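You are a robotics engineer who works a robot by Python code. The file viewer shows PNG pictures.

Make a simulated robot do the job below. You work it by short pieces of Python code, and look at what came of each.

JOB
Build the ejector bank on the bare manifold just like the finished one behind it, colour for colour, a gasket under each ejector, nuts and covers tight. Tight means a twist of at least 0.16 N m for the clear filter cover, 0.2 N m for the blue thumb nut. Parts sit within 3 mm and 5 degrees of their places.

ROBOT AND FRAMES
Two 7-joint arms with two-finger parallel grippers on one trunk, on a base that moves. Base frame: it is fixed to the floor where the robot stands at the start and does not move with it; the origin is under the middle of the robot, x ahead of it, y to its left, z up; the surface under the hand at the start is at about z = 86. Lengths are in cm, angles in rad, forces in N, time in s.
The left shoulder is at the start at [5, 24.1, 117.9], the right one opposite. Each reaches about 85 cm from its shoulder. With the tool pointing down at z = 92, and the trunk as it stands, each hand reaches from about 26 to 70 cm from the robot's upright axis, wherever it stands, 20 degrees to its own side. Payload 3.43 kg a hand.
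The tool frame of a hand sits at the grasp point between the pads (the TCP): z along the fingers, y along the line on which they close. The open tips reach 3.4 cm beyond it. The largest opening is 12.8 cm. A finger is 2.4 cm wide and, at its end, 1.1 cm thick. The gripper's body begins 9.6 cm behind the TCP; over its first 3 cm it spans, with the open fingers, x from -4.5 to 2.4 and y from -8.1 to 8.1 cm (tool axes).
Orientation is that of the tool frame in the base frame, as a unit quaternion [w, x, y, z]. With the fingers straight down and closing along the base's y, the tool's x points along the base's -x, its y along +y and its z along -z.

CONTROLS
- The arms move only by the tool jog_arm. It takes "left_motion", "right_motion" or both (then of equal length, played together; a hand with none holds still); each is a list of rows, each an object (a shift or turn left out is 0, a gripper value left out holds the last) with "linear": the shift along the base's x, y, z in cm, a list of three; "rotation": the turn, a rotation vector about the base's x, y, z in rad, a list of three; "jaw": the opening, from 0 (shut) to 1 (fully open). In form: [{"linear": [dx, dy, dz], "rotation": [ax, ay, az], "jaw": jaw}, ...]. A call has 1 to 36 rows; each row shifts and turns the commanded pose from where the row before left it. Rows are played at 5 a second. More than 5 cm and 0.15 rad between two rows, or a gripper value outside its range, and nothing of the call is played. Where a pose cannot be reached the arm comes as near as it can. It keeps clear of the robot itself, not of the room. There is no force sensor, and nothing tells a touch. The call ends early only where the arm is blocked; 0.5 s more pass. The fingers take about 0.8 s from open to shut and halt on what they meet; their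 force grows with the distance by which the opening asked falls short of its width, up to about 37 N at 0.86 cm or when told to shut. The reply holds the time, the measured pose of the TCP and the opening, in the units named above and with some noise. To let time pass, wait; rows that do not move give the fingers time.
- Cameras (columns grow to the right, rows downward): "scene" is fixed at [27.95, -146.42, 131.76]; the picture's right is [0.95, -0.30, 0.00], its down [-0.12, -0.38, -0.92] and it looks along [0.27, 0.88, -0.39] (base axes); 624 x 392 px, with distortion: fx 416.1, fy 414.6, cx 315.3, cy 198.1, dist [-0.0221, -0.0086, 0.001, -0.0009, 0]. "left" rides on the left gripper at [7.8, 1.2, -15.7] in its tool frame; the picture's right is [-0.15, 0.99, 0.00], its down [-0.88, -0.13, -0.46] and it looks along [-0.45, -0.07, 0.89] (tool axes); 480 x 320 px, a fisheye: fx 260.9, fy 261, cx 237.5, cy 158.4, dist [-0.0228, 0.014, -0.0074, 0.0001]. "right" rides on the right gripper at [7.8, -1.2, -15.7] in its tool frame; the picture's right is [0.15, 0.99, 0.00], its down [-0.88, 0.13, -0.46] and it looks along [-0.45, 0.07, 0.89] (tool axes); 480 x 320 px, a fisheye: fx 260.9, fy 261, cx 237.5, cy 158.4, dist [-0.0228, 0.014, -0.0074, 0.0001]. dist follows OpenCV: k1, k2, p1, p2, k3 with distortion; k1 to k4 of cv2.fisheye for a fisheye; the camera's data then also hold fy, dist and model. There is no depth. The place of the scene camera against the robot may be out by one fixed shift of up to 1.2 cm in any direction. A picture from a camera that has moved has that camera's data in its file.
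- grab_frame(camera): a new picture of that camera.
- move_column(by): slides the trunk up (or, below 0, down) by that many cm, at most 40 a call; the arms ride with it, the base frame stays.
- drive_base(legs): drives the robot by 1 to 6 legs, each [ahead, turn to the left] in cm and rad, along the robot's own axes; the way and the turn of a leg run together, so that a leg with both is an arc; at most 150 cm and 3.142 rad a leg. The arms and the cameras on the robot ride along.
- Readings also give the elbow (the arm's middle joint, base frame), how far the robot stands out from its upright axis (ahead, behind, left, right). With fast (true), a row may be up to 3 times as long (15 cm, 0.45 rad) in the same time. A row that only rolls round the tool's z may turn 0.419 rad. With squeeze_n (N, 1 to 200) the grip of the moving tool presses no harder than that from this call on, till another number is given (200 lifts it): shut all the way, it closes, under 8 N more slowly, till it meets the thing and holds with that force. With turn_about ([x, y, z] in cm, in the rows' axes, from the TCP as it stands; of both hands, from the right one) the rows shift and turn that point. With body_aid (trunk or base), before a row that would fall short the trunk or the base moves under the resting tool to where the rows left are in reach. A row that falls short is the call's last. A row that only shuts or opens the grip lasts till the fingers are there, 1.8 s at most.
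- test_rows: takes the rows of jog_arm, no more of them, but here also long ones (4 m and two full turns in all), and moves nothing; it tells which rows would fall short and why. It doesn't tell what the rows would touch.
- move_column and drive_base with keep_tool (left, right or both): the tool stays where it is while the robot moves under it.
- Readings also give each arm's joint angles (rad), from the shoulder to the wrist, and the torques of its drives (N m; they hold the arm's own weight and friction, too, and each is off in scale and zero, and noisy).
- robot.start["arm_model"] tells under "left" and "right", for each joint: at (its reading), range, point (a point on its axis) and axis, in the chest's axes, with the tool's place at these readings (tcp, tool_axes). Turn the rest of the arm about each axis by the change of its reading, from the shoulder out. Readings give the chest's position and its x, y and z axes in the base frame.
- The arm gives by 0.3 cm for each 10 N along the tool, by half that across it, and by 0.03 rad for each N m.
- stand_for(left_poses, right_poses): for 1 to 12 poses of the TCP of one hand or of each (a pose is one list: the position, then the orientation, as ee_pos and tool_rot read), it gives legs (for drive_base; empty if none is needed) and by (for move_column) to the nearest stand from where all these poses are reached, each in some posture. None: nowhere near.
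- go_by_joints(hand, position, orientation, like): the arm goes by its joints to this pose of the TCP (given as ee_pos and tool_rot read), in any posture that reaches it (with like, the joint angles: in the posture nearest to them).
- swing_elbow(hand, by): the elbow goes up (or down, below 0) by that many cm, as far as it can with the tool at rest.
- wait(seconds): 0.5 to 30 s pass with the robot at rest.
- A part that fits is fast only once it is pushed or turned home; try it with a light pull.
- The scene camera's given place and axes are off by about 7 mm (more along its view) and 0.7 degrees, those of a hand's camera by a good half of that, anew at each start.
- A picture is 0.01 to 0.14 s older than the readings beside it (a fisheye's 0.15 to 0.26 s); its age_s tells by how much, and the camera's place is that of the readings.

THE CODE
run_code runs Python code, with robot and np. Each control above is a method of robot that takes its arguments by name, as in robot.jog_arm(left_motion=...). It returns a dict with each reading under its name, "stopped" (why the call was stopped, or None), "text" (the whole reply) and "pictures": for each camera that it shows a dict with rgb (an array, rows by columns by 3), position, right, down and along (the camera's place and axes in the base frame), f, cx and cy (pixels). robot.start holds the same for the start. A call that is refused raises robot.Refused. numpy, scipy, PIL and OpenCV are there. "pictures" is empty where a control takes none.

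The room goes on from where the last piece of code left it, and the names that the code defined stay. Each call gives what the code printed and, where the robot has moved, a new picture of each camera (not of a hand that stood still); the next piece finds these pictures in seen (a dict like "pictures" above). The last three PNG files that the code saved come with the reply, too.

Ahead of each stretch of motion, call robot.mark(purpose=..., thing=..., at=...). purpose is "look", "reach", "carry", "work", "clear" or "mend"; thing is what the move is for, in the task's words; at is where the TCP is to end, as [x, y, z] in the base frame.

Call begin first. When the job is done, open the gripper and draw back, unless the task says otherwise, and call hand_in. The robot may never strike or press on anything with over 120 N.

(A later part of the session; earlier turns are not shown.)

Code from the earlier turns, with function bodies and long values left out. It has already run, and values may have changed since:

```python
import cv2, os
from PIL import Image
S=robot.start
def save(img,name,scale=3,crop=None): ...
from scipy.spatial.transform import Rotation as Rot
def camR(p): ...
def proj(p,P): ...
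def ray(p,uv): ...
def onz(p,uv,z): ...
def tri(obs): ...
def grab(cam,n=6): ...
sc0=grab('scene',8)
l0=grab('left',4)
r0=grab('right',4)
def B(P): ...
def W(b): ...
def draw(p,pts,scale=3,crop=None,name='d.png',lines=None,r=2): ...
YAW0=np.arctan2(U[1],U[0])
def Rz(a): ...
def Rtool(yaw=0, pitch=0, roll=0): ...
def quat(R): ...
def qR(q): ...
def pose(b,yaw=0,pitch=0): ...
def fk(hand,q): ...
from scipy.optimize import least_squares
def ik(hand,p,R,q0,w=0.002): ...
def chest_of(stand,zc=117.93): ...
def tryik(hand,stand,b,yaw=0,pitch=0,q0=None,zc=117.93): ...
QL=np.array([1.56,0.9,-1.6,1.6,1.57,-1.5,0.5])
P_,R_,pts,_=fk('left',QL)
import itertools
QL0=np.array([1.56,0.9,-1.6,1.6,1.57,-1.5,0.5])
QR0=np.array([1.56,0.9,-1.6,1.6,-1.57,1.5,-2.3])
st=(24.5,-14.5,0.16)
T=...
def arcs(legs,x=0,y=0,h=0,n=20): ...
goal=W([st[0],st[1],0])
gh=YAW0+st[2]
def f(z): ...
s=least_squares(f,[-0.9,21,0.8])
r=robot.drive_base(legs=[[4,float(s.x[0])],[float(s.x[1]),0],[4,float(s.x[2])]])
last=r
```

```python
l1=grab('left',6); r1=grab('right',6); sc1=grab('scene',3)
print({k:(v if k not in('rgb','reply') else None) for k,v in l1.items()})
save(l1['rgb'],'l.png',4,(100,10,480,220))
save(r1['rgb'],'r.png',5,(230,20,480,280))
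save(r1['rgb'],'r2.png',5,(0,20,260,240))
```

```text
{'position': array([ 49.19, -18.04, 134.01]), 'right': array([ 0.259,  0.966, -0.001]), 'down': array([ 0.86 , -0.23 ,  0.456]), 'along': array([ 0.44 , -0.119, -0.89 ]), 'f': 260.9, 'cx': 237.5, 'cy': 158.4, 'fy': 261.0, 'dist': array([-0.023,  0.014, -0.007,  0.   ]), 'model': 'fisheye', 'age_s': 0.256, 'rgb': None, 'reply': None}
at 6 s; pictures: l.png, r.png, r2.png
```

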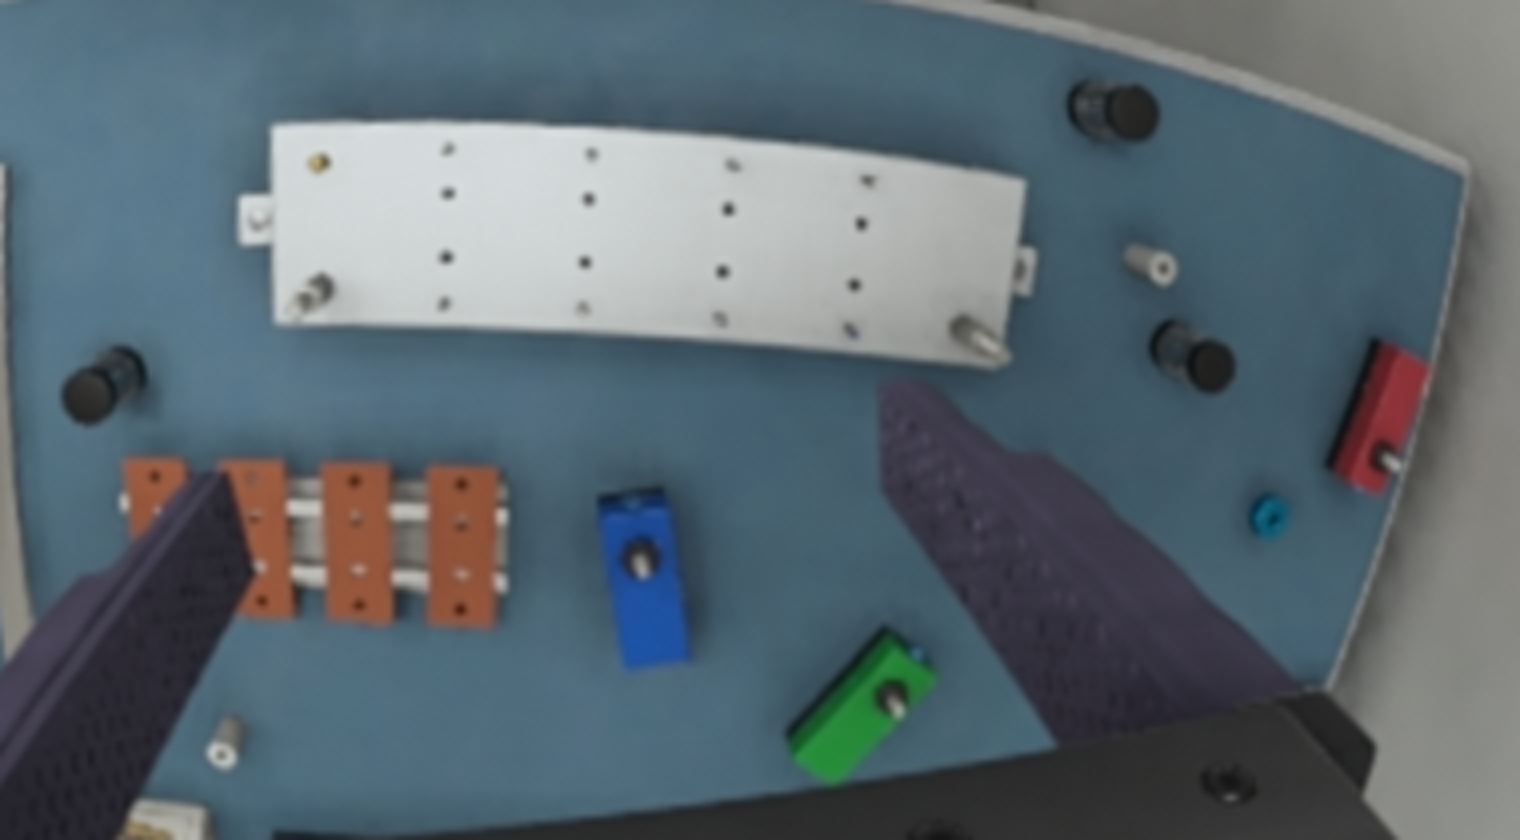

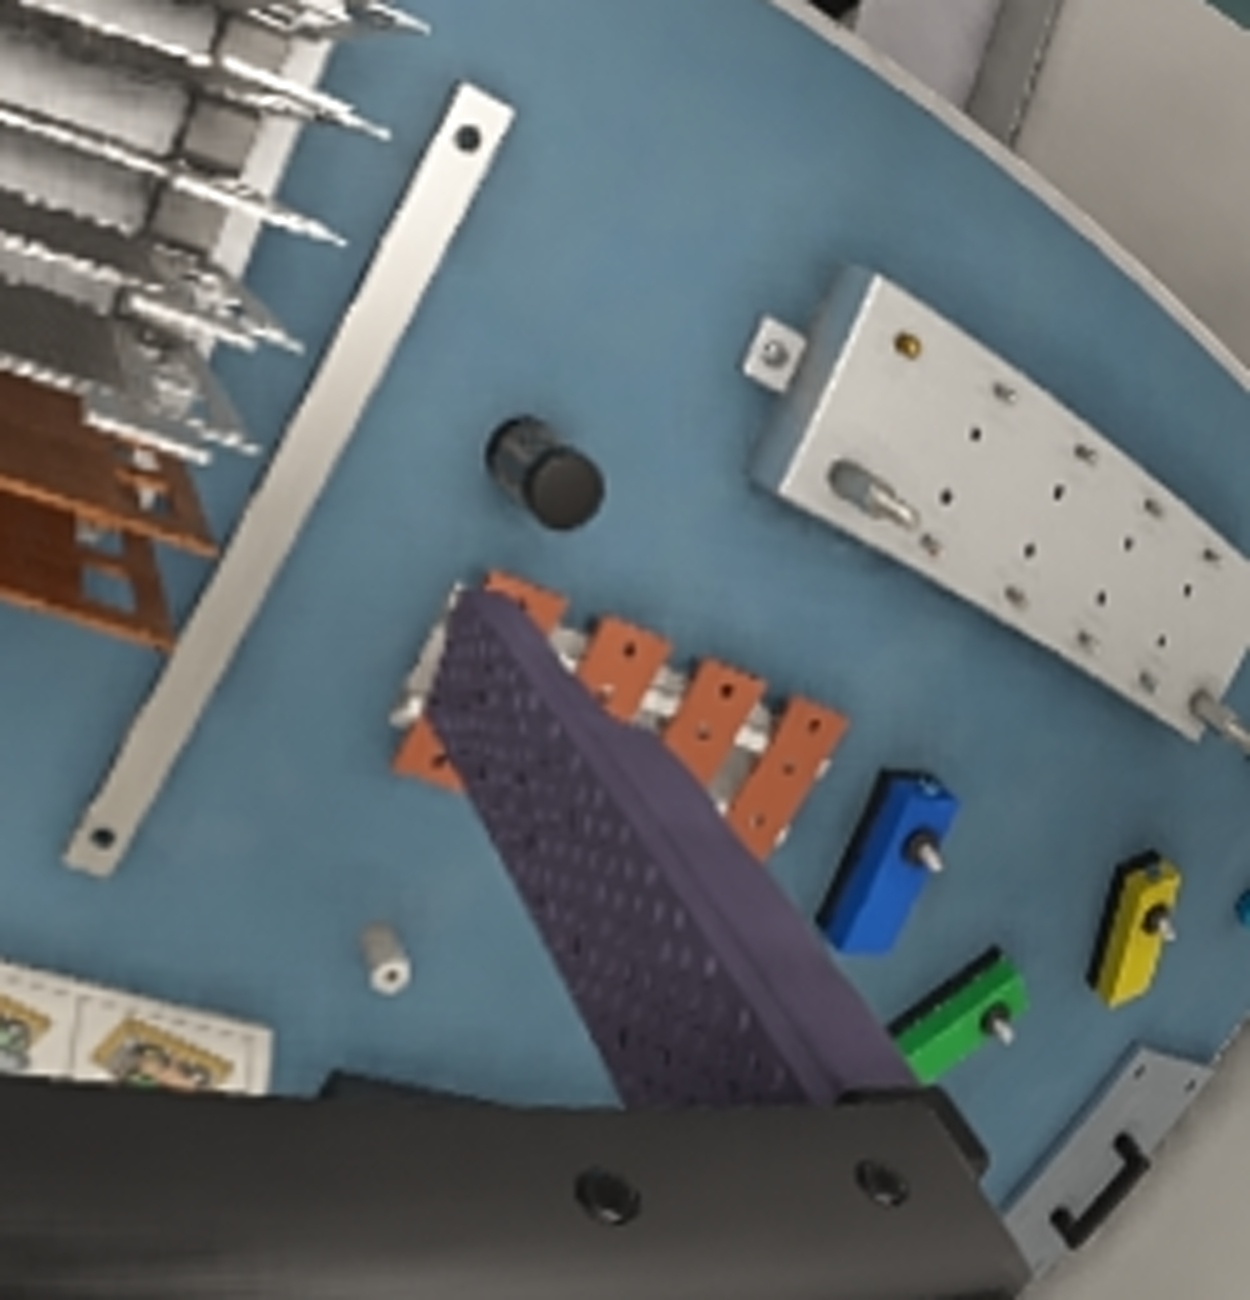

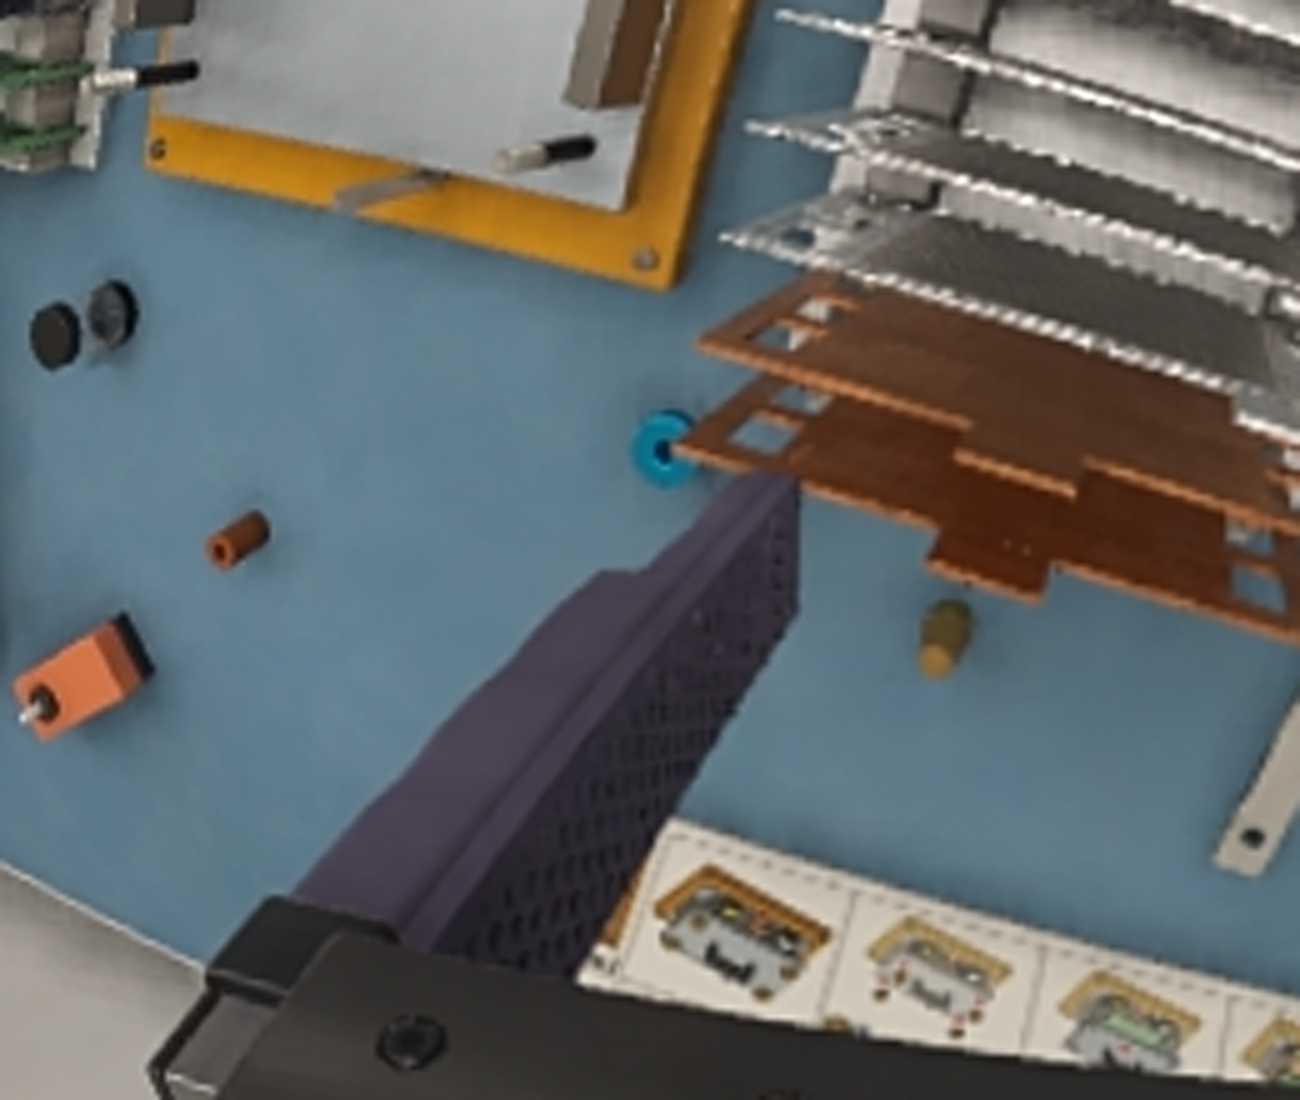

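```python
def grab(cam,n=4):
    ims=[];ps=[];Rs=[]
    for i in range(n):
        r=robot.grab_frame(camera=cam); p=r['pictures'][cam]; ims.append(p['rgb'].astype(np.float32)); ps.append(p['position']);Rs.append(camR(p))
    p=dict(p); p['f32']=np.mean(ims,0); p['rgb']=np.clip(p['f32']+0.5,0,255).astype(np.uint8)
    p['position']=np.mean(ps,0); R=Rot.from_matrix(Rs).mean().as_matrix(); p['right'],p['down'],p['along']=R.T
    p['cam']=cam; p['sd']=(np.std(ps,0),np.std((Rot.from_matrix(Rs)*Rot.from_matrix(R).inv()).as_rotvec(),0)*1000, float(np.std(ims,0).mean()))
    return p
l1=grab('left',8); r1=grab('right',8); print(l1['sd'],r1['sd'],l1['position'],r1['position'])
l0['cam']='left';r0['cam']='right';sc0['cam']='scene'
def blob(p,uv,rad=3,dark=True,ch=None,it=3):
    g=p['rgb'].astype(float); g=g.mean(2) if ch is None else g@np.array(ch)
    if not dark: g=-g
    c=np.array(uv,float)
    for _ in range(it):
        x0,y0=int(round(c[0])),int(round(c[1]));n=int(rad+2)
        ys,xs=np.mgrid[y0-n:y0+n+1,x0-n:x0+n+1];pa=g[y0-n:y0+n+1,x0-n:x0+n+1]
        d=np.hypot(xs-c[0],ys-c[1]);ring=(d>rad)&(d<=rad+1.5)
        bg=np.median(pa[ring]);w=np.clip(bg-pa,0,None)*(d<=rad);w=np.clip(w-0.2*w.max(),0,None)
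        c=np.array([(w*xs).sum(),(w*ys).sum()])/w.sum()
    return c
def px(x,y,scale,crop=(0,0)): return np.array([(x+0.5)/scale-0.5+crop[0],(y+0.5)/scale-0.5+crop[1]])
PIC=dict(l0=l0,r0=r0,l1=l1,r1=r1,sc0=sc0); OBS=[]
def add(pic,name,uv,sig=0.15): 
    global OBS
    OBS=[o for o in OBS if not(o[0]==pic and o[1]==name)]; OBS.append((pic,name,np.array(uv,float),sig))
for nm,q in zip(['pf1','pb1','pf2','pb2','pf3','pb3','pf4','pb4'],[(448,193),(447,257),(589,199),(585,262),(728,209),(722,272),(861,224),(854,285)]): add('l1',nm,blob(l1,px(*q,4,(100,10))))
for nm,q in zip(['pf1','pb1','pf2','pb2','pf3','pb3','pf4','pb4'],[(976,434),(946,497),(1058,492),(1029,551),(1128,544),(1101,598),(1188,590),(1162,640)]): add('r1',nm,blob(r1,px(*q,5,(230,20))))
for nm,q in zip(['pf1','pb1','pf2','pb2','pb3'],[(856,540),(833,574),(935,573),(911,605),(981,633)]): add('r0',nm,blob(r0,px(*q,3)))
for nm,q in zip(['pf3','pb3','pf4','pb4'],[(505,544),(504,576),(589,556),(586,588)]): add('l0',nm,blob(l0,px(*q,3)))
add('l1','barA',blob(l1,(97,60.5)));add('r1','barA',blob(r1,px(467,138,5,(230,20)),4));add('r0','barA',blob(r0,px(503,362,3),3.5));add('l0','barA',blob(l0,px(127,452,3),2),0.3)
for nm in ['pf1','pb1','pf2','pb2','pf3','pb3','pf4','pb4','barA']:
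    X,e=tri([(PIC[o[0]],o[2]) for o in OBS if o[1]==nm]);print(nm,B(X),[o[0] for o in OBS if o[1]==nm],e)
```

```text
(array([0., 0., 0.]), array([0., 0., 0.]), 5.414463520050049) (array([0., 0., 0.]), array([0., 0., 0.]), 3.1106603145599365) [ 49.19 -18.04 134.01] [ 44.32 -60.01 129.18]
pf1 [56.949 -7.03  89.147] ['l1', 'r1', 'r0'] [array([-0.7,  3.2]), array([ 0.7, -1.1]), array([ 1.2, -1.4])]
pb1 [59.745 -7.058 89.157] ['l1', 'r1', 'r0'] [array([-0.7,  3.1]), array([ 0.6, -1.1]), array([ 1.1, -1.2])]
pf2 [56.96  -1.05  89.133] ['l1', 'r1', 'r0'] [array([-0.7,  2.9]), array([ 0.6, -1. ]), array([ 1. , -1.1])]
pb2 [59.757 -1.075 89.144] ['l1', 'r1', 'r0'] [array([-0.7,  3. ]), array([ 0.6, -0.9]), array([ 1. , -1.2])]
pf3 [56.737  4.905 88.941] ['l1', 'r1', 'l0'] [array([-1.1,  1.2]), array([ 0.4, -2.1]), array([1.1, 1.3])]
pb3 [59.636  4.855 89.068] ['l1', 'r1', 'r0', 'l0'] [array([-1. ,  1.8]), array([ 0.3, -1.5]), array([ 0.9, -1.7]), array([0.6, 1.9])]
pf4 [56.771 10.924 88.923] ['l1', 'r1', 'l0'] [array([-1.,  1.]), array([ 0.4, -1.8]), array([1. , 1.3])]
pb4 [59.563 10.912 88.945] ['l1', 'r1', 'l0'] [array([-0.9,  0.9]), array([ 0.3, -1.7]), array([0.9, 1.3])]
barA [ 56.243 -30.516  86.693] ['l1', 'r1', 'r0', 'l0'] [array([-0.2,  2.4]), array([ 0.4, -2.9]), array([ 1.4, -3.6]), array([0.5, 2.7])]
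at 6 s; pictures: none, as the robot has not moved
```

```python
CAL={c:np.zeros(6) for c in('left','right','scene')}
def cor(p,d=None,e=None):
    d=CAL[p['cam']] if d is None else d
    if e is None: e=p.get('e',np.zeros(6))
    R=camR(p); q={k:p[k] for k in('f','fy','cx','cy','dist','model','cam')}; q['rgb']=p.get('rgb')
    q['position']=p['position']+R@d[3:]+e[3:]; Rn=Rot.from_rotvec(e[:3]).as_matrix()@R@Rot.from_rotvec(d[:3]).as_matrix()
    q['right'],q['down'],q['along']=Rn.T; return q
LM={}
SIGE=np.array([0.0012]*3+[0.03]*3)
def ba(extra=None,verbose=True):
    names=sorted({o[1] for o in OBS if sum(1 for x in OBS if x[1]==o[1])>1}); pics=sorted({o[0] for o in OBS if o[1] in names})
    cams=['left','right','scene']; ni={n:i for i,n in enumerate(names)}
    X0=[LM[n] if n in LM else tri([(cor(PIC[o[0]]),o[2]) for o in OBS if o[1]==n])[0] for n in names]
    x0=np.r_[np.concatenate([CAL[c] for c in cams]),np.concatenate([PIC[k].get('e',np.zeros(6)) for k in pics]),np.ravel(X0)]
    grp={k:[o for o in OBS if o[0]==k and o[1] in ni] for k in pics}
    arr={k:(np.array([ni[o[1]] for o in g]),np.array([o[2] for o in g]),np.array([o[3] for o in g])[:,None]) for k,g in grp.items()}
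    n0=18+6*len(pics)
    def f(x):
        X=x[n0:].reshape(-1,3);out=[]
        for j,k in enumerate(pics):
            p=PIC[k];ci=cams.index(p['cam']);e=x[18+6*j:24+6*j]
            q=cor(p,x[6*ci:6*ci+6],e);i,uv,s=arr[k]
            out.append(((proj(q,X[i])-uv)/s).ravel()); out.append(e/(SIGE*p.get('loose',1) if p['cam']!='scene' else 1e-5))
        out.append(x[:12]/np.array([0.005]*3+[0.3]*3+[0.005]*3+[0.3]*3)); out.append(x[12:18]/np.array([0.01]*3+[0.8]*3))
        if extra: out.append(np.ravel(extra({n:X[i] for n,i in ni.items()})))
        return np.concatenate(out)
    s=least_squares(f,x0,x_scale='jac',loss='soft_l1',f_scale=2.0)
    x=s.x; C=np.linalg.inv(s.jac.T@s.jac); sd=np.sqrt(np.diag(C))
    for i,c in enumerate(cams):
        CAL[c]=x[6*i:6*i+6]
        if verbose: print(c,'rot mrad',CAL[c][:3]*1000,'t',CAL[c][3:],'sd',sd[6*i:6*i+3]*1000,sd[6*i+3:6*i+6])
    for j,k in enumerate(pics):
        PIC[k]['e']=x[18+6*j:24+6*j]; i,uv,sg=arr[k]; res=proj(cor(PIC[k]),x[n0:].reshape(-1,3)[i])-uv
        if verbose: print(' ',k,len(i),'rms %.2f max %.2f'%(np.sqrt((res**2).mean()),np.abs(res).max()),names[i[np.abs(res).max(1).argmax()]],'e',(PIC[k]['e'][:3]*1000).round(1),PIC[k]['e'][3:].round(2))
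    global LSD; LSD={}
    for n,i in ni.items(): LM[n]=x[n0+3*i:n0+3*i+3]; LSD[n]=sd[n0+3*i:n0+3*i+3]
    return s
def flat(X):
    zs=np.array([X[n][2] for n in X if n[:2] in('pf','pb')]); return (zs-zs.mean())/0.005
s=ba(flat)
for n in LM: print(n,B(LM[n]),LSD[n])
```

```text
left rot mrad [-3.154 -0.055 -9.166] t [-0.072  0.277  0.153] sd [3.761 3.091 2.364] [0.241 0.27  0.23 ]
right rot mrad [1.364 0.572 1.224] t [ 0.139 -0.206 -0.121] sd [3.422 2.038 2.209] [0.221 0.253 0.229]
scene rot mrad [ 0. -0. -0.] t [-0.  0. -0.] sd [10. 10. 10.] [0.8 0.8 0.8]
  l0 5 rms 0.15 max 0.39 barA e [-0.5 -0.1  0.4] [ 0. -0.  0.]
  l1 9 rms 0.06 max 0.11 pf3 e [ 0.2 -0.1 -0. ] [ 0. -0. -0.]
  r0 6 rms 0.05 max 0.09 pb1 e [ 0.3 -0.  -0.3] [-0.  0.  0.]
  r1 9 rms 0.05 max 0.08 pb3 e [-0.2  0.1  0.2] [-0. -0. -0.]
barA [ 56.427 -30.45   87.112] [0.264 0.234 0.257]
pb1 [59.686 -7.121 89.283] [0.278 0.245 0.25 ]
pb2 [59.676 -1.162 89.284] [0.285 0.251 0.25 ]
pb3 [59.663  4.807 89.284] [0.292 0.259 0.25 ]
pb4 [59.665 10.783 89.283] [0.299 0.267 0.25 ]
pf1 [56.893 -7.109 89.284] [0.276 0.243 0.25 ]
pf2 [56.886 -1.156 89.284] [0.282 0.249 0.25 ]
pf3 [56.891  4.794 89.284] [0.288 0.258 0.25 ]
pf4 [56.884 10.767 89.283] [0.296 0.265 0.25 ]
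at 6 s; pictures: none, as the robot has not moved
```

```python
def cur(hand): return np.array(last[hand+'_ee_pos']),qR(last[hand+'_tool_rot'])
def chest(): return np.array(last['chest position']),np.array(last['chest axes']).T
print(chest(), last['chest axes'])
def fkw(hand,q):
    c,Rc=chest();P,R,pts,ax=fk(hand,q);return Rc@P+c,Rc@R,pts@Rc.T+c
print(fkw('left',last['left_joint angles'])[0],last['left_ee_pos'])
def ikw(hand,P,R,q0=None):
    c,Rc=chest();return ik(hand,Rc.T@(np.array(P)-c),Rc.T@R,np.array(last[hand+'_joint angles'] if q0 is None else q0,float))
def mkrows(P0,Ra,way,step=3.0,astep=0.14):
    # way: list of (P,R,jaw); straight pieces
    rows=[]
    for P1,R1,jaw in way:
        d=np.array(P1)-P0;rv=Rot.from_matrix(R1@Ra.T).as_rotvec()
        n=int(max(1,np.ceil(np.linalg.norm(d)/step),np.ceil(np.linalg.norm(rv)/astep)))
        for i in range(n):
            row=dict(linear=(d/n).tolist(),rotation=(rv/n).tolist())
            if jaw is not None: row['jaw']=float(jaw)
            rows.append(row)
        P0=np.array(P1);Ra=R1
    return rows
Pl=W([78,-18,110]);Rl=Rtool(0.3,0.35)
P,R=cur('right')
print(robot.test_rows(right_motion=mkrows(P,R,[(Pl,Rl,None),(W([72,-21,96]),Rtool(),None),(W([72,-21,91]),Rtool(),None),(W([58,-7,96]),Rtool(),None),(W([58,11,96]),Rtool(),None)],4.5))['text'])
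for q0 in (QR0,QL0):
    q,e=ikw('right',Pl,Rl,q0);print(q,e)
    qa=np.array(last['right_joint angles'])
    for t in np.linspace(0,1,9):
        P_,R_,pts=fkw('right',qa+(q-qa)*t);print('  ',B(P_).round(0),B(R_[:,2]).round(2),B(pts[3]).round(0))
```

```text
(array([ 19.41, -20.95, 117.76]), array([[ 0.993,  0.116,  0.   ],
       [-0.116,  0.993,  0.   ],
       [ 0.   , -0.   ,  1.   ]])) [[0.9932, -0.1161, 0.0], [0.1161, 0.9932, -0.0002], [0.0, 0.0002, 1.0]]
[ 56.662 -20.225 118.113] [56.66, -20.23, 118.19]
right hand would fall short: row 11, 12, 13, 14, 15, 16, 17, 18, 19, 20, 21 (row 11: joint 1, 2 at its end (1 is at the shoulder); short by 0.9 cm and 0.0 rad; no clear posture reaches the last pose from here; it does with the tool turned by [0.471, 0.244, 0.0] rad about the base axes; with body_aid the robot looks for a place from which the rows are in reach)
[ 1.801  0.614 -1.407  1.743 -1.632  1.646 -2.131] 7.294779605581144e-06
   [ 68. -42. 113.] [-0. -0. -1.] [ 44. -60. 136.]
   [ 68. -47. 113.] [ 0.07  0.12 -0.99] [ 41. -64. 131.]
   [ 69. -50. 110.] [ 0.11  0.24 -0.96] [ 40. -67. 125.]
   [ 70. -48. 106.] [ 0.12  0.35 -0.93] [ 41. -67. 119.]
   [ 73. -43. 104.] [ 0.1   0.43 -0.9 ] [ 45. -66. 115.]
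   [ 75. -37. 104.] [ 0.07  0.44 -0.89] [ 51. -63. 113.]
   [ 77. -29. 105.] [ 0.08  0.39 -0.92] [ 56. -59. 114.]
   [ 77. -23. 107.] [ 0.16  0.27 -0.95] [ 60. -54. 118.]
   [ 78. -18. 110.] [ 0.33  0.1  -0.94] [ 62. -48. 124.]
[ 1.779  0.61  -1.378  1.743  1.494 -1.664  1.01 ] 4.74553788747999e-06
   [ 68. -42. 113.] [-0. -0. -1.] [ 44. -60. 136.]
   [ 71. -36. 118.] [ 0.2   0.61 -0.77] [ 41. -64. 131.]
   [ 77. -35. 127.] [ 0.45  0.87 -0.23] [ 40. -67. 125.]
   [ 83. -39. 134.] [0.65 0.72 0.24] [ 41. -67. 119.]
   [ 90. -43. 134.] [0.83 0.44 0.35] [ 45. -66. 115.]
   [ 95. -39. 127.] [0.94 0.33 0.11] [ 51. -63. 113.]
   [ 95. -29. 120.] [ 0.87  0.4  -0.28] [ 56. -59. 114.]
   [ 88. -20. 113.] [ 0.62  0.4  -0.68] [ 60. -54. 118.]
   [ 78. -18. 110.] [ 0.33  0.1  -0.94] [ 63. -48. 124.]
at 6 s; pictures: scene
```

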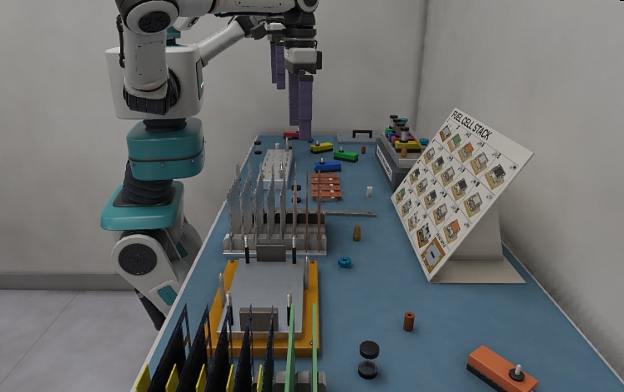

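```python
Pl=W([79,-18,114]);Rl=Rtool(0.3,0.22)
for q0 in (QR0,np.array([2.2,0.6,-1.9,1.6,-1.2,1.8,-2.1]),np.array([2.0,0.6,-1.7,1.6,-1.3,1.8,-2.1])):
    q,e=ikw('right',Pl,Rl,q0);print(q,e)
    qa=np.array(last['right_joint angles'])
    for t in np.linspace(0,1,9):
        P_,R_,pts=fkw('right',qa+(q-qa)*t);print('  ',B(P_).round(0),B(R_[:,2]).round(2),B(pts[3]).round(0))
def campose(hand,P,R):
    s=1 if hand=='left' else -1; p0=PIC['l0' if hand=='left' else 'r0']
    R0_=qR(S[hand+'_tool_rot']);P0_=np.array(S[hand+'_ee_pos'])
    q={k:p0[k] for k in('f','fy','cx','cy','dist','model','cam')};q['position']=P+R@R0_.T@(p0['position']-P0_)
    q['right'],q['down'],q['along']=(R@R0_.T@camR(p0)).T;return q
print(proj(campose('right',Pl,Rl),W([[95,-16,95],[95,18,95],[105,-16,98],[105,18,98],[99,0,102],[73,-20,88],[58,0,89]])))
```

```text
[ 1.855  0.506 -1.362  1.483 -1.52   1.794 -2.263] 4.717836890209561e-06
   [ 68. -42. 113.] [-0. -0. -1.] [ 44. -60. 136.]
   [ 68. -48. 113.] [ 0.07  0.14 -0.99] [ 41. -65. 130.]
   [ 69. -50. 111.] [ 0.1   0.29 -0.95] [ 40. -67. 124.]
   [ 71. -49. 107.] [ 0.1   0.42 -0.9 ] [ 42. -67. 118.]
   [ 74. -44. 105.] [ 0.05  0.51 -0.86] [ 46. -65. 114.]
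   [ 76. -37. 105.] [-0.01  0.51 -0.86] [ 52. -62. 112.]
   [ 78. -30. 107.] [-0.03  0.44 -0.9 ] [ 58. -57. 114.]
   [ 79. -23. 110.] [ 0.04  0.28 -0.96] [ 62. -51. 119.]
   [ 79. -18. 114.] [ 0.21  0.06 -0.98] [ 63. -45. 126.]
[ 2.135  0.506 -1.776  1.483 -1.254  1.546 -2.31 ] 3.5513728202245456e-06
   [ 68. -42. 113.] [-0. -0. -1.] [ 44. -60. 136.]
   [ 68. -47. 113.] [ 0.07  0.18 -0.98] [ 40. -65. 130.]
   [ 69. -49. 110.] [ 0.11  0.37 -0.92] [ 39. -67. 124.]
   [ 71. -46. 107.] [ 0.09  0.53 -0.84] [ 42. -67. 118.]
   [ 74. -40. 106.] [ 0.03  0.61 -0.79] [ 47. -65. 114.]
   [ 76. -32. 106.] [-0.05  0.61 -0.79] [ 53. -61. 114.]
   [ 77. -25. 108.] [-0.08  0.51 -0.86] [ 58. -57. 118.]
   [ 77. -20. 110.] [ 0.01  0.32 -0.95] [ 61. -51. 125.]
   [ 79. -18. 114.] [ 0.21  0.06 -0.98] [ 60. -46. 132.]
[ 2.02   0.518 -1.605  1.483 -1.364  1.647 -2.283] 3.267151204719491e-06
   [ 68. -42. 113.] [-0. -0. -1.] [ 44. -60. 136.]
   [ 68. -47. 113.] [ 0.07  0.17 -0.98] [ 40. -65. 130.]
   [ 69. -50. 110.] [ 0.11  0.34 -0.94] [ 40. -67. 124.]
   [ 71. -47. 107.] [ 0.1   0.48 -0.87] [ 42. -67. 118.]
   [ 74. -42. 106.] [ 0.04  0.57 -0.82] [ 47. -65. 114.]
   [ 76. -34. 106.] [-0.03  0.57 -0.82] [ 53. -62. 114.]
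   [ 77. -27. 108.] [-0.05  0.48 -0.88] [ 58. -57. 117.]
   [ 78. -21. 110.] [ 0.02  0.3  -0.95] [ 61. -51. 122.]
   [ 79. -18. 114.] [ 0.21  0.06 -0.98] [ 61. -46. 130.]
[[209.8   153.706]
 [360.31  210.753]
 [187.825 203.285]
 [333.451 246.138]
 [284.375 229.051]
 [248.642   8.875]
 [405.445   1.648]]
at 6 s; pictures: none, as the robot has not moved
```

```python
print('copper tab',B(tri([(cor(sc0),(319,171)),(cor(r1),(197,137))])[0]))
qa=np.array(last['right_joint angles'])
for zt,lean in((118,0.3),(121,0.3),(121,0.45)):
    Pl=W([80,-18,zt]);Rl=Rtool(0.3,lean)
    q,e=ikw('right',Pl,Rl,np.array([2.0,0.6,-1.7,1.6,-1.3,1.8,-2.1]));print(q,e)
    for t in np.linspace(0.25,0.75,5):
        P_,R_,pts=fkw('right',qa+(q-qa)*t);print('  ',B(P_).round(0),[B(P_+R_@[0,s*7.5,3.4]).round(0) for s in(1,-1)],B(pts[3]).round(0))
```

```text
copper tab [ 71.487 -44.859 101.438]
[ 2.068  0.511 -1.567  1.444 -1.39   1.665 -2.307] 8.75802167194237e-06
   [ 70. -50. 111.] [array([ 71., -42., 111.]), array([ 69., -56., 105.])] [ 39. -67. 124.]
   [ 72. -48. 108.] [array([ 74., -40., 109.]), array([ 71., -53., 102.])] [ 42. -67. 118.]
   [ 75. -42. 107.] [array([ 76., -34., 109.]), array([ 74., -47., 100.])] [ 47. -65. 114.]
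   [ 77. -35. 108.] [array([ 77., -27., 109.]), array([ 77., -39., 101.])] [ 53. -62. 114.]
   [ 79. -28. 110.] [array([ 78., -19., 111.]), array([ 80., -32., 103.])] [ 58. -57. 117.]
[ 2.089  0.477 -1.514  1.362 -1.388  1.737 -2.341] 2.008271669728016e-05
   [ 70. -50. 112.] [array([ 71., -42., 111.]), array([ 69., -56., 106.])] [ 40. -67. 124.]
   [ 72. -48. 109.] [array([ 74., -40., 110.]), array([ 71., -53., 102.])] [ 42. -67. 118.]
   [ 75. -43. 108.] [array([ 76., -35., 110.]), array([ 75., -47., 101.])] [ 47. -65. 114.]
   [ 78. -36. 109.] [array([ 78., -28., 111.]), array([ 78., -40., 102.])] [ 53. -61. 114.]
   [ 79. -28. 112.] [array([ 78., -20., 112.]), array([ 80., -33., 105.])] [ 59. -56. 118.]
[ 2.085  0.56  -1.495  1.547 -1.489  1.641 -2.25 ] 4.733023839747204e-06
   [ 70. -50. 112.] [array([ 71., -42., 111.]), array([ 69., -56., 106.])] [ 39. -67. 124.]
   [ 72. -48. 109.] [array([ 74., -40., 110.]), array([ 71., -53., 103.])] [ 42. -67. 119.]
   [ 75. -43. 108.] [array([ 76., -35., 110.]), array([ 75., -47., 101.])] [ 46. -65. 115.]
   [ 78. -36. 109.] [array([ 78., -28., 111.]), array([ 78., -40., 103.])] [ 52. -62. 115.]
   [ 79. -28. 112.] [array([ 79., -20., 113.]), array([ 81., -33., 106.])] [ 57. -58. 118.]
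at 6 s; pictures: none, as the robot has not moved
```

```python
def jog(**kw):
    global last
    r=robot.jog_arm(**kw); last=r
    if r['stopped']: print('STOPPED',r['stopped'])
    return r
def show(hand):
    P,R=cur(hand);rv=Rot.from_matrix(R@Rtool().T).as_rotvec()
    print(hand,'B',B(P).round(2),'rot',B(rv).round(3),'w',last[hand+'_width'],'q',np.round(last[hand+'_joint angles'],2),'tq',last[hand+'_joint torques'],'t',last['clock'])
Pl=W([79,-18,113]);Rl=Rtool(0.3,0.25)
robot.mark(purpose='look',thing='the finished ejector bank, on the way to the gaskets',at=Pl.tolist())
P,R=cur('right')
jog(right_motion=mkrows(P,R,[(W([70,-39,122]),R,None)],3.5));show('right')
qa=np.array(last['right_joint angles'])
q,e=ikw('right',Pl,Rl,np.array([1.9,0.6,-1.5,1.6,-1.45,1.8,-2.1]));print(q,e)
lo=1e9
for t in np.linspace(0,1,11):
    P_,R_,pts=fkw('right',qa+(q-qa)*t);tips=[B(P_+R_@[0,s*7.5,3.4]).round(0) for s in(1,-1)];print('  ',B(P_).round(0),tips,B(pts[3]).round(0));lo=min(lo,tips[0][2],tips[1][2])
print(lo)
```

```text
right B [ 69.96 -38.95 122.  ] rot [-0.     0.002  0.187] w 12.81 q [-0.28  2.39  0.62  1.6  -0.78  1.72 -2.68] tq [7.97, 5.31, 3.88, -3.9, -0.13, -0.09, 0.09] t 7.6
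[ 1.901  0.538 -1.46   1.538 -1.489  1.702 -2.242] 4.99544393387912e-08
   [ 70. -39. 122.] [array([ 69., -32., 118.]), array([ 71., -46., 118.])] [ 46. -56. 140.]
   [ 70. -47. 122.] [array([ 70., -39., 119.]), array([ 70., -54., 118.])] [ 42. -61. 137.]
   [ 69. -53. 120.] [array([ 71., -45., 118.]), array([ 68., -59., 114.])] [ 39. -64. 132.]
   [ 70. -55. 115.] [array([ 72., -47., 115.]), array([ 68., -61., 109.])] [ 39. -67. 126.]
   [ 71. -54. 111.] [array([ 74., -46., 112.]), array([ 69., -59., 104.])] [ 40. -67. 120.]
   [ 73. -50. 108.] [array([ 76., -42., 109.]), array([ 72., -54., 101.])] [ 44. -66. 116.]
   [ 76. -43. 106.] [array([ 78., -35., 107.]), array([ 75., -48.,  99.])] [ 49. -64. 114.]
   [ 78. -36. 106.] [array([ 78., -28., 107.]), array([ 77., -41., 100.])] [ 54. -61. 114.]
   [ 79. -29. 108.] [array([ 78., -20., 108.]), array([ 79., -34., 102.])] [ 58. -56. 117.]
   [ 79. -23. 110.] [array([ 78., -15., 109.]), array([ 81., -29., 105.])] [ 61. -51. 121.]
   [ 79. -18. 113.] [array([ 78., -11., 110.]), array([ 82., -25., 110.])] [ 62. -46. 127.]
99.0
at 8 s; pictures: scene, right
```

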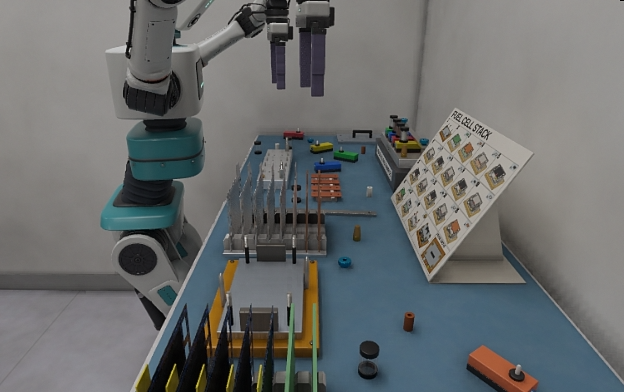

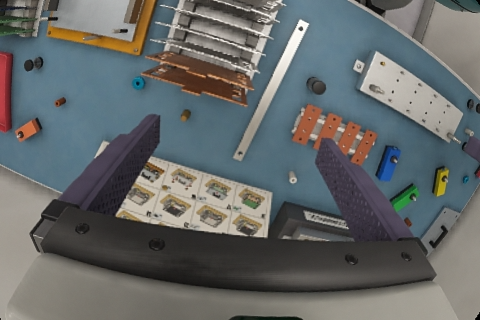

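```python
r2=grab('right',4);PIC['r2']=r2
Pl=W([80,-18,118]);Rl=Rtool(0.3,0.2)
q,e=ikw('right',Pl,Rl,np.array([1.9,0.6,-1.3,1.6,-1.5,1.9,-2.1]));print(q,e)
robot.mark(purpose='look',thing='the finished ejector bank, on the way to the gaskets',at=Pl.tolist())
try:
    last=robot.go_by_joints(hand='right',position=Pl.tolist(),orientation=quat(Rl),like=q.tolist());print(last['text'])
    show('right')
    r3=grab('right',6);PIC['r3']=r3;save(r3['rgb'],'r.png',3)
except robot.Refused as ex: print('refused',ex)
```

```text
[ 1.95   0.443 -1.392  1.316 -1.459  1.841 -2.349] 1.95069553135261e-05
clock: 12.5
left_ee_pos: [56.66, -20.24, 118.19]
left_tool_rot: [0.0, 0.058, 0.998, 0.0]
left_width: 12.79
left_joint angles: [2.089, 0.356, -1.412, 1.655, 2.101, -1.841, 1.412]
left_joint torques: [11.51, 1.38, 4.61, -2.56, 0.0, 0.04, 0.03]
left_elbow: [53.76, 8.49, 133.12]
right_ee_pos: [70.97, -40.85, 117.98]
right_tool_rot: [0.101, 0.002, 0.995, -0.002]
right_width: 12.81
right_joint angles: [1.929, 0.442, -1.358, 1.321, -1.487, 1.861, -2.342]
right_joint torques: [12.65, 0.01, 5.23, -1.27, -0.12, -0.23, 0.03]
right_elbow: [47.03, -59.76, 128.25]
trunk travel left (down, up): [-35.0, 5.1]
robot x, y, heading: [19.4, -20.81, -0.114]
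stands out: [56.2, 28.0, 39.1, 42.5]
chest position: [19.41, -20.96, 117.72]
chest axes: [[0.9933, -0.1158, 0.0], [0.1158, 0.9933, -0.0001], [0.0, 0.0001, 1.0]]
right B [ 79.89 -17.95 117.98] rot [ 0.026 -0.201  0.296] w 12.81 q [ 1.93  0.44 -1.36  1.32 -1.49  1.86 -2.34] tq [12.65, 0.01, 5.23, -1.27, -0.12, -0.23, 0.03] t 12.5
at 13 s; pictures: scene, right, r.png
```

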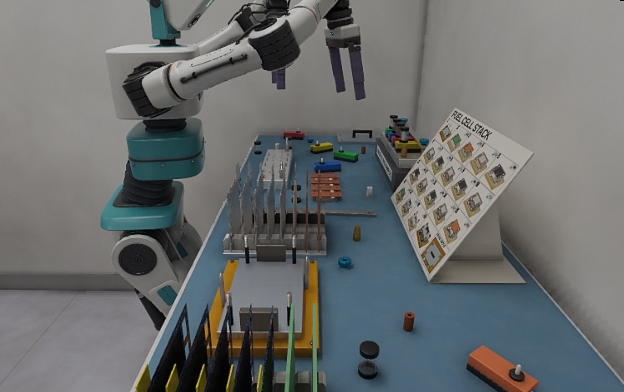

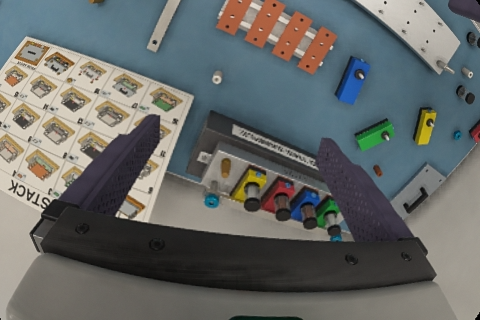

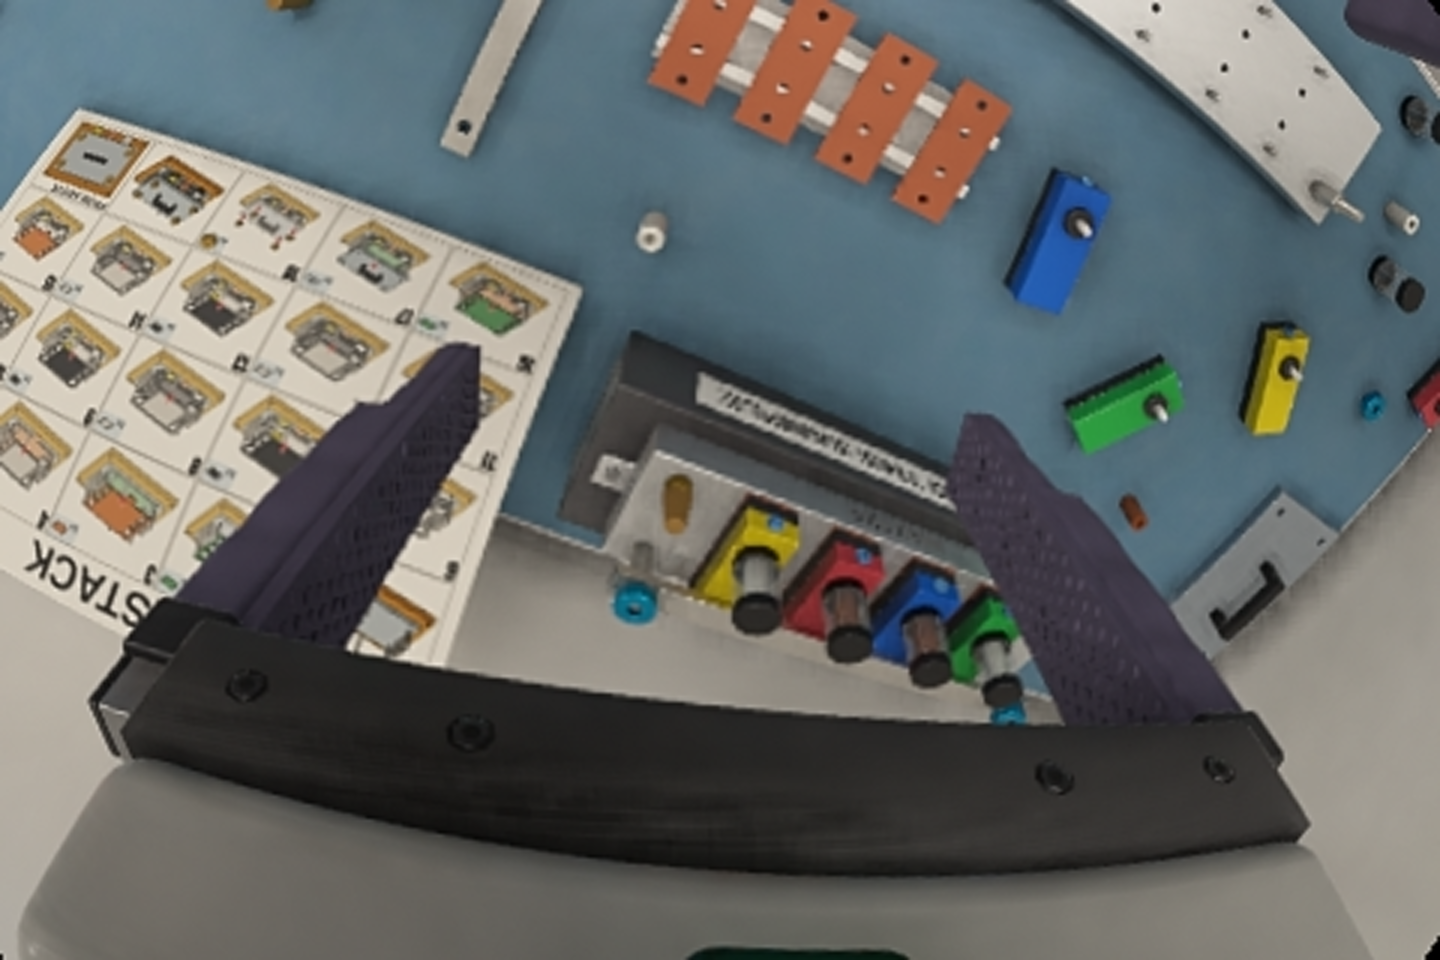

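```python
r3=grab('right',12);PIC['r3']=r3
def savef(p,name,scale,crop,rot=False,gam=1.0):
    x0,y0,x1,y1=crop;im=p['f32'][y0:y1,x0:x1]
    im=cv2.resize(im,None,fx=scale,fy=scale,interpolation=cv2.INTER_LANCZOS4)
    im=255*(np.clip(im,0,255)/255)**gam
    if rot: im=im[::-1,::-1]
    Image.fromarray(np.clip(im,0,255).astype(np.uint8)).save(name)
savef(r3,'a.png',8,(180,105,360,250),True,0.8)
savef(r3,'b.png',7,(205,0,385,115))
savef(r3,'c.png',8,(340,0,480,190))
```

```text
at 13 s; pictures: a.png, b.png, c.png
```

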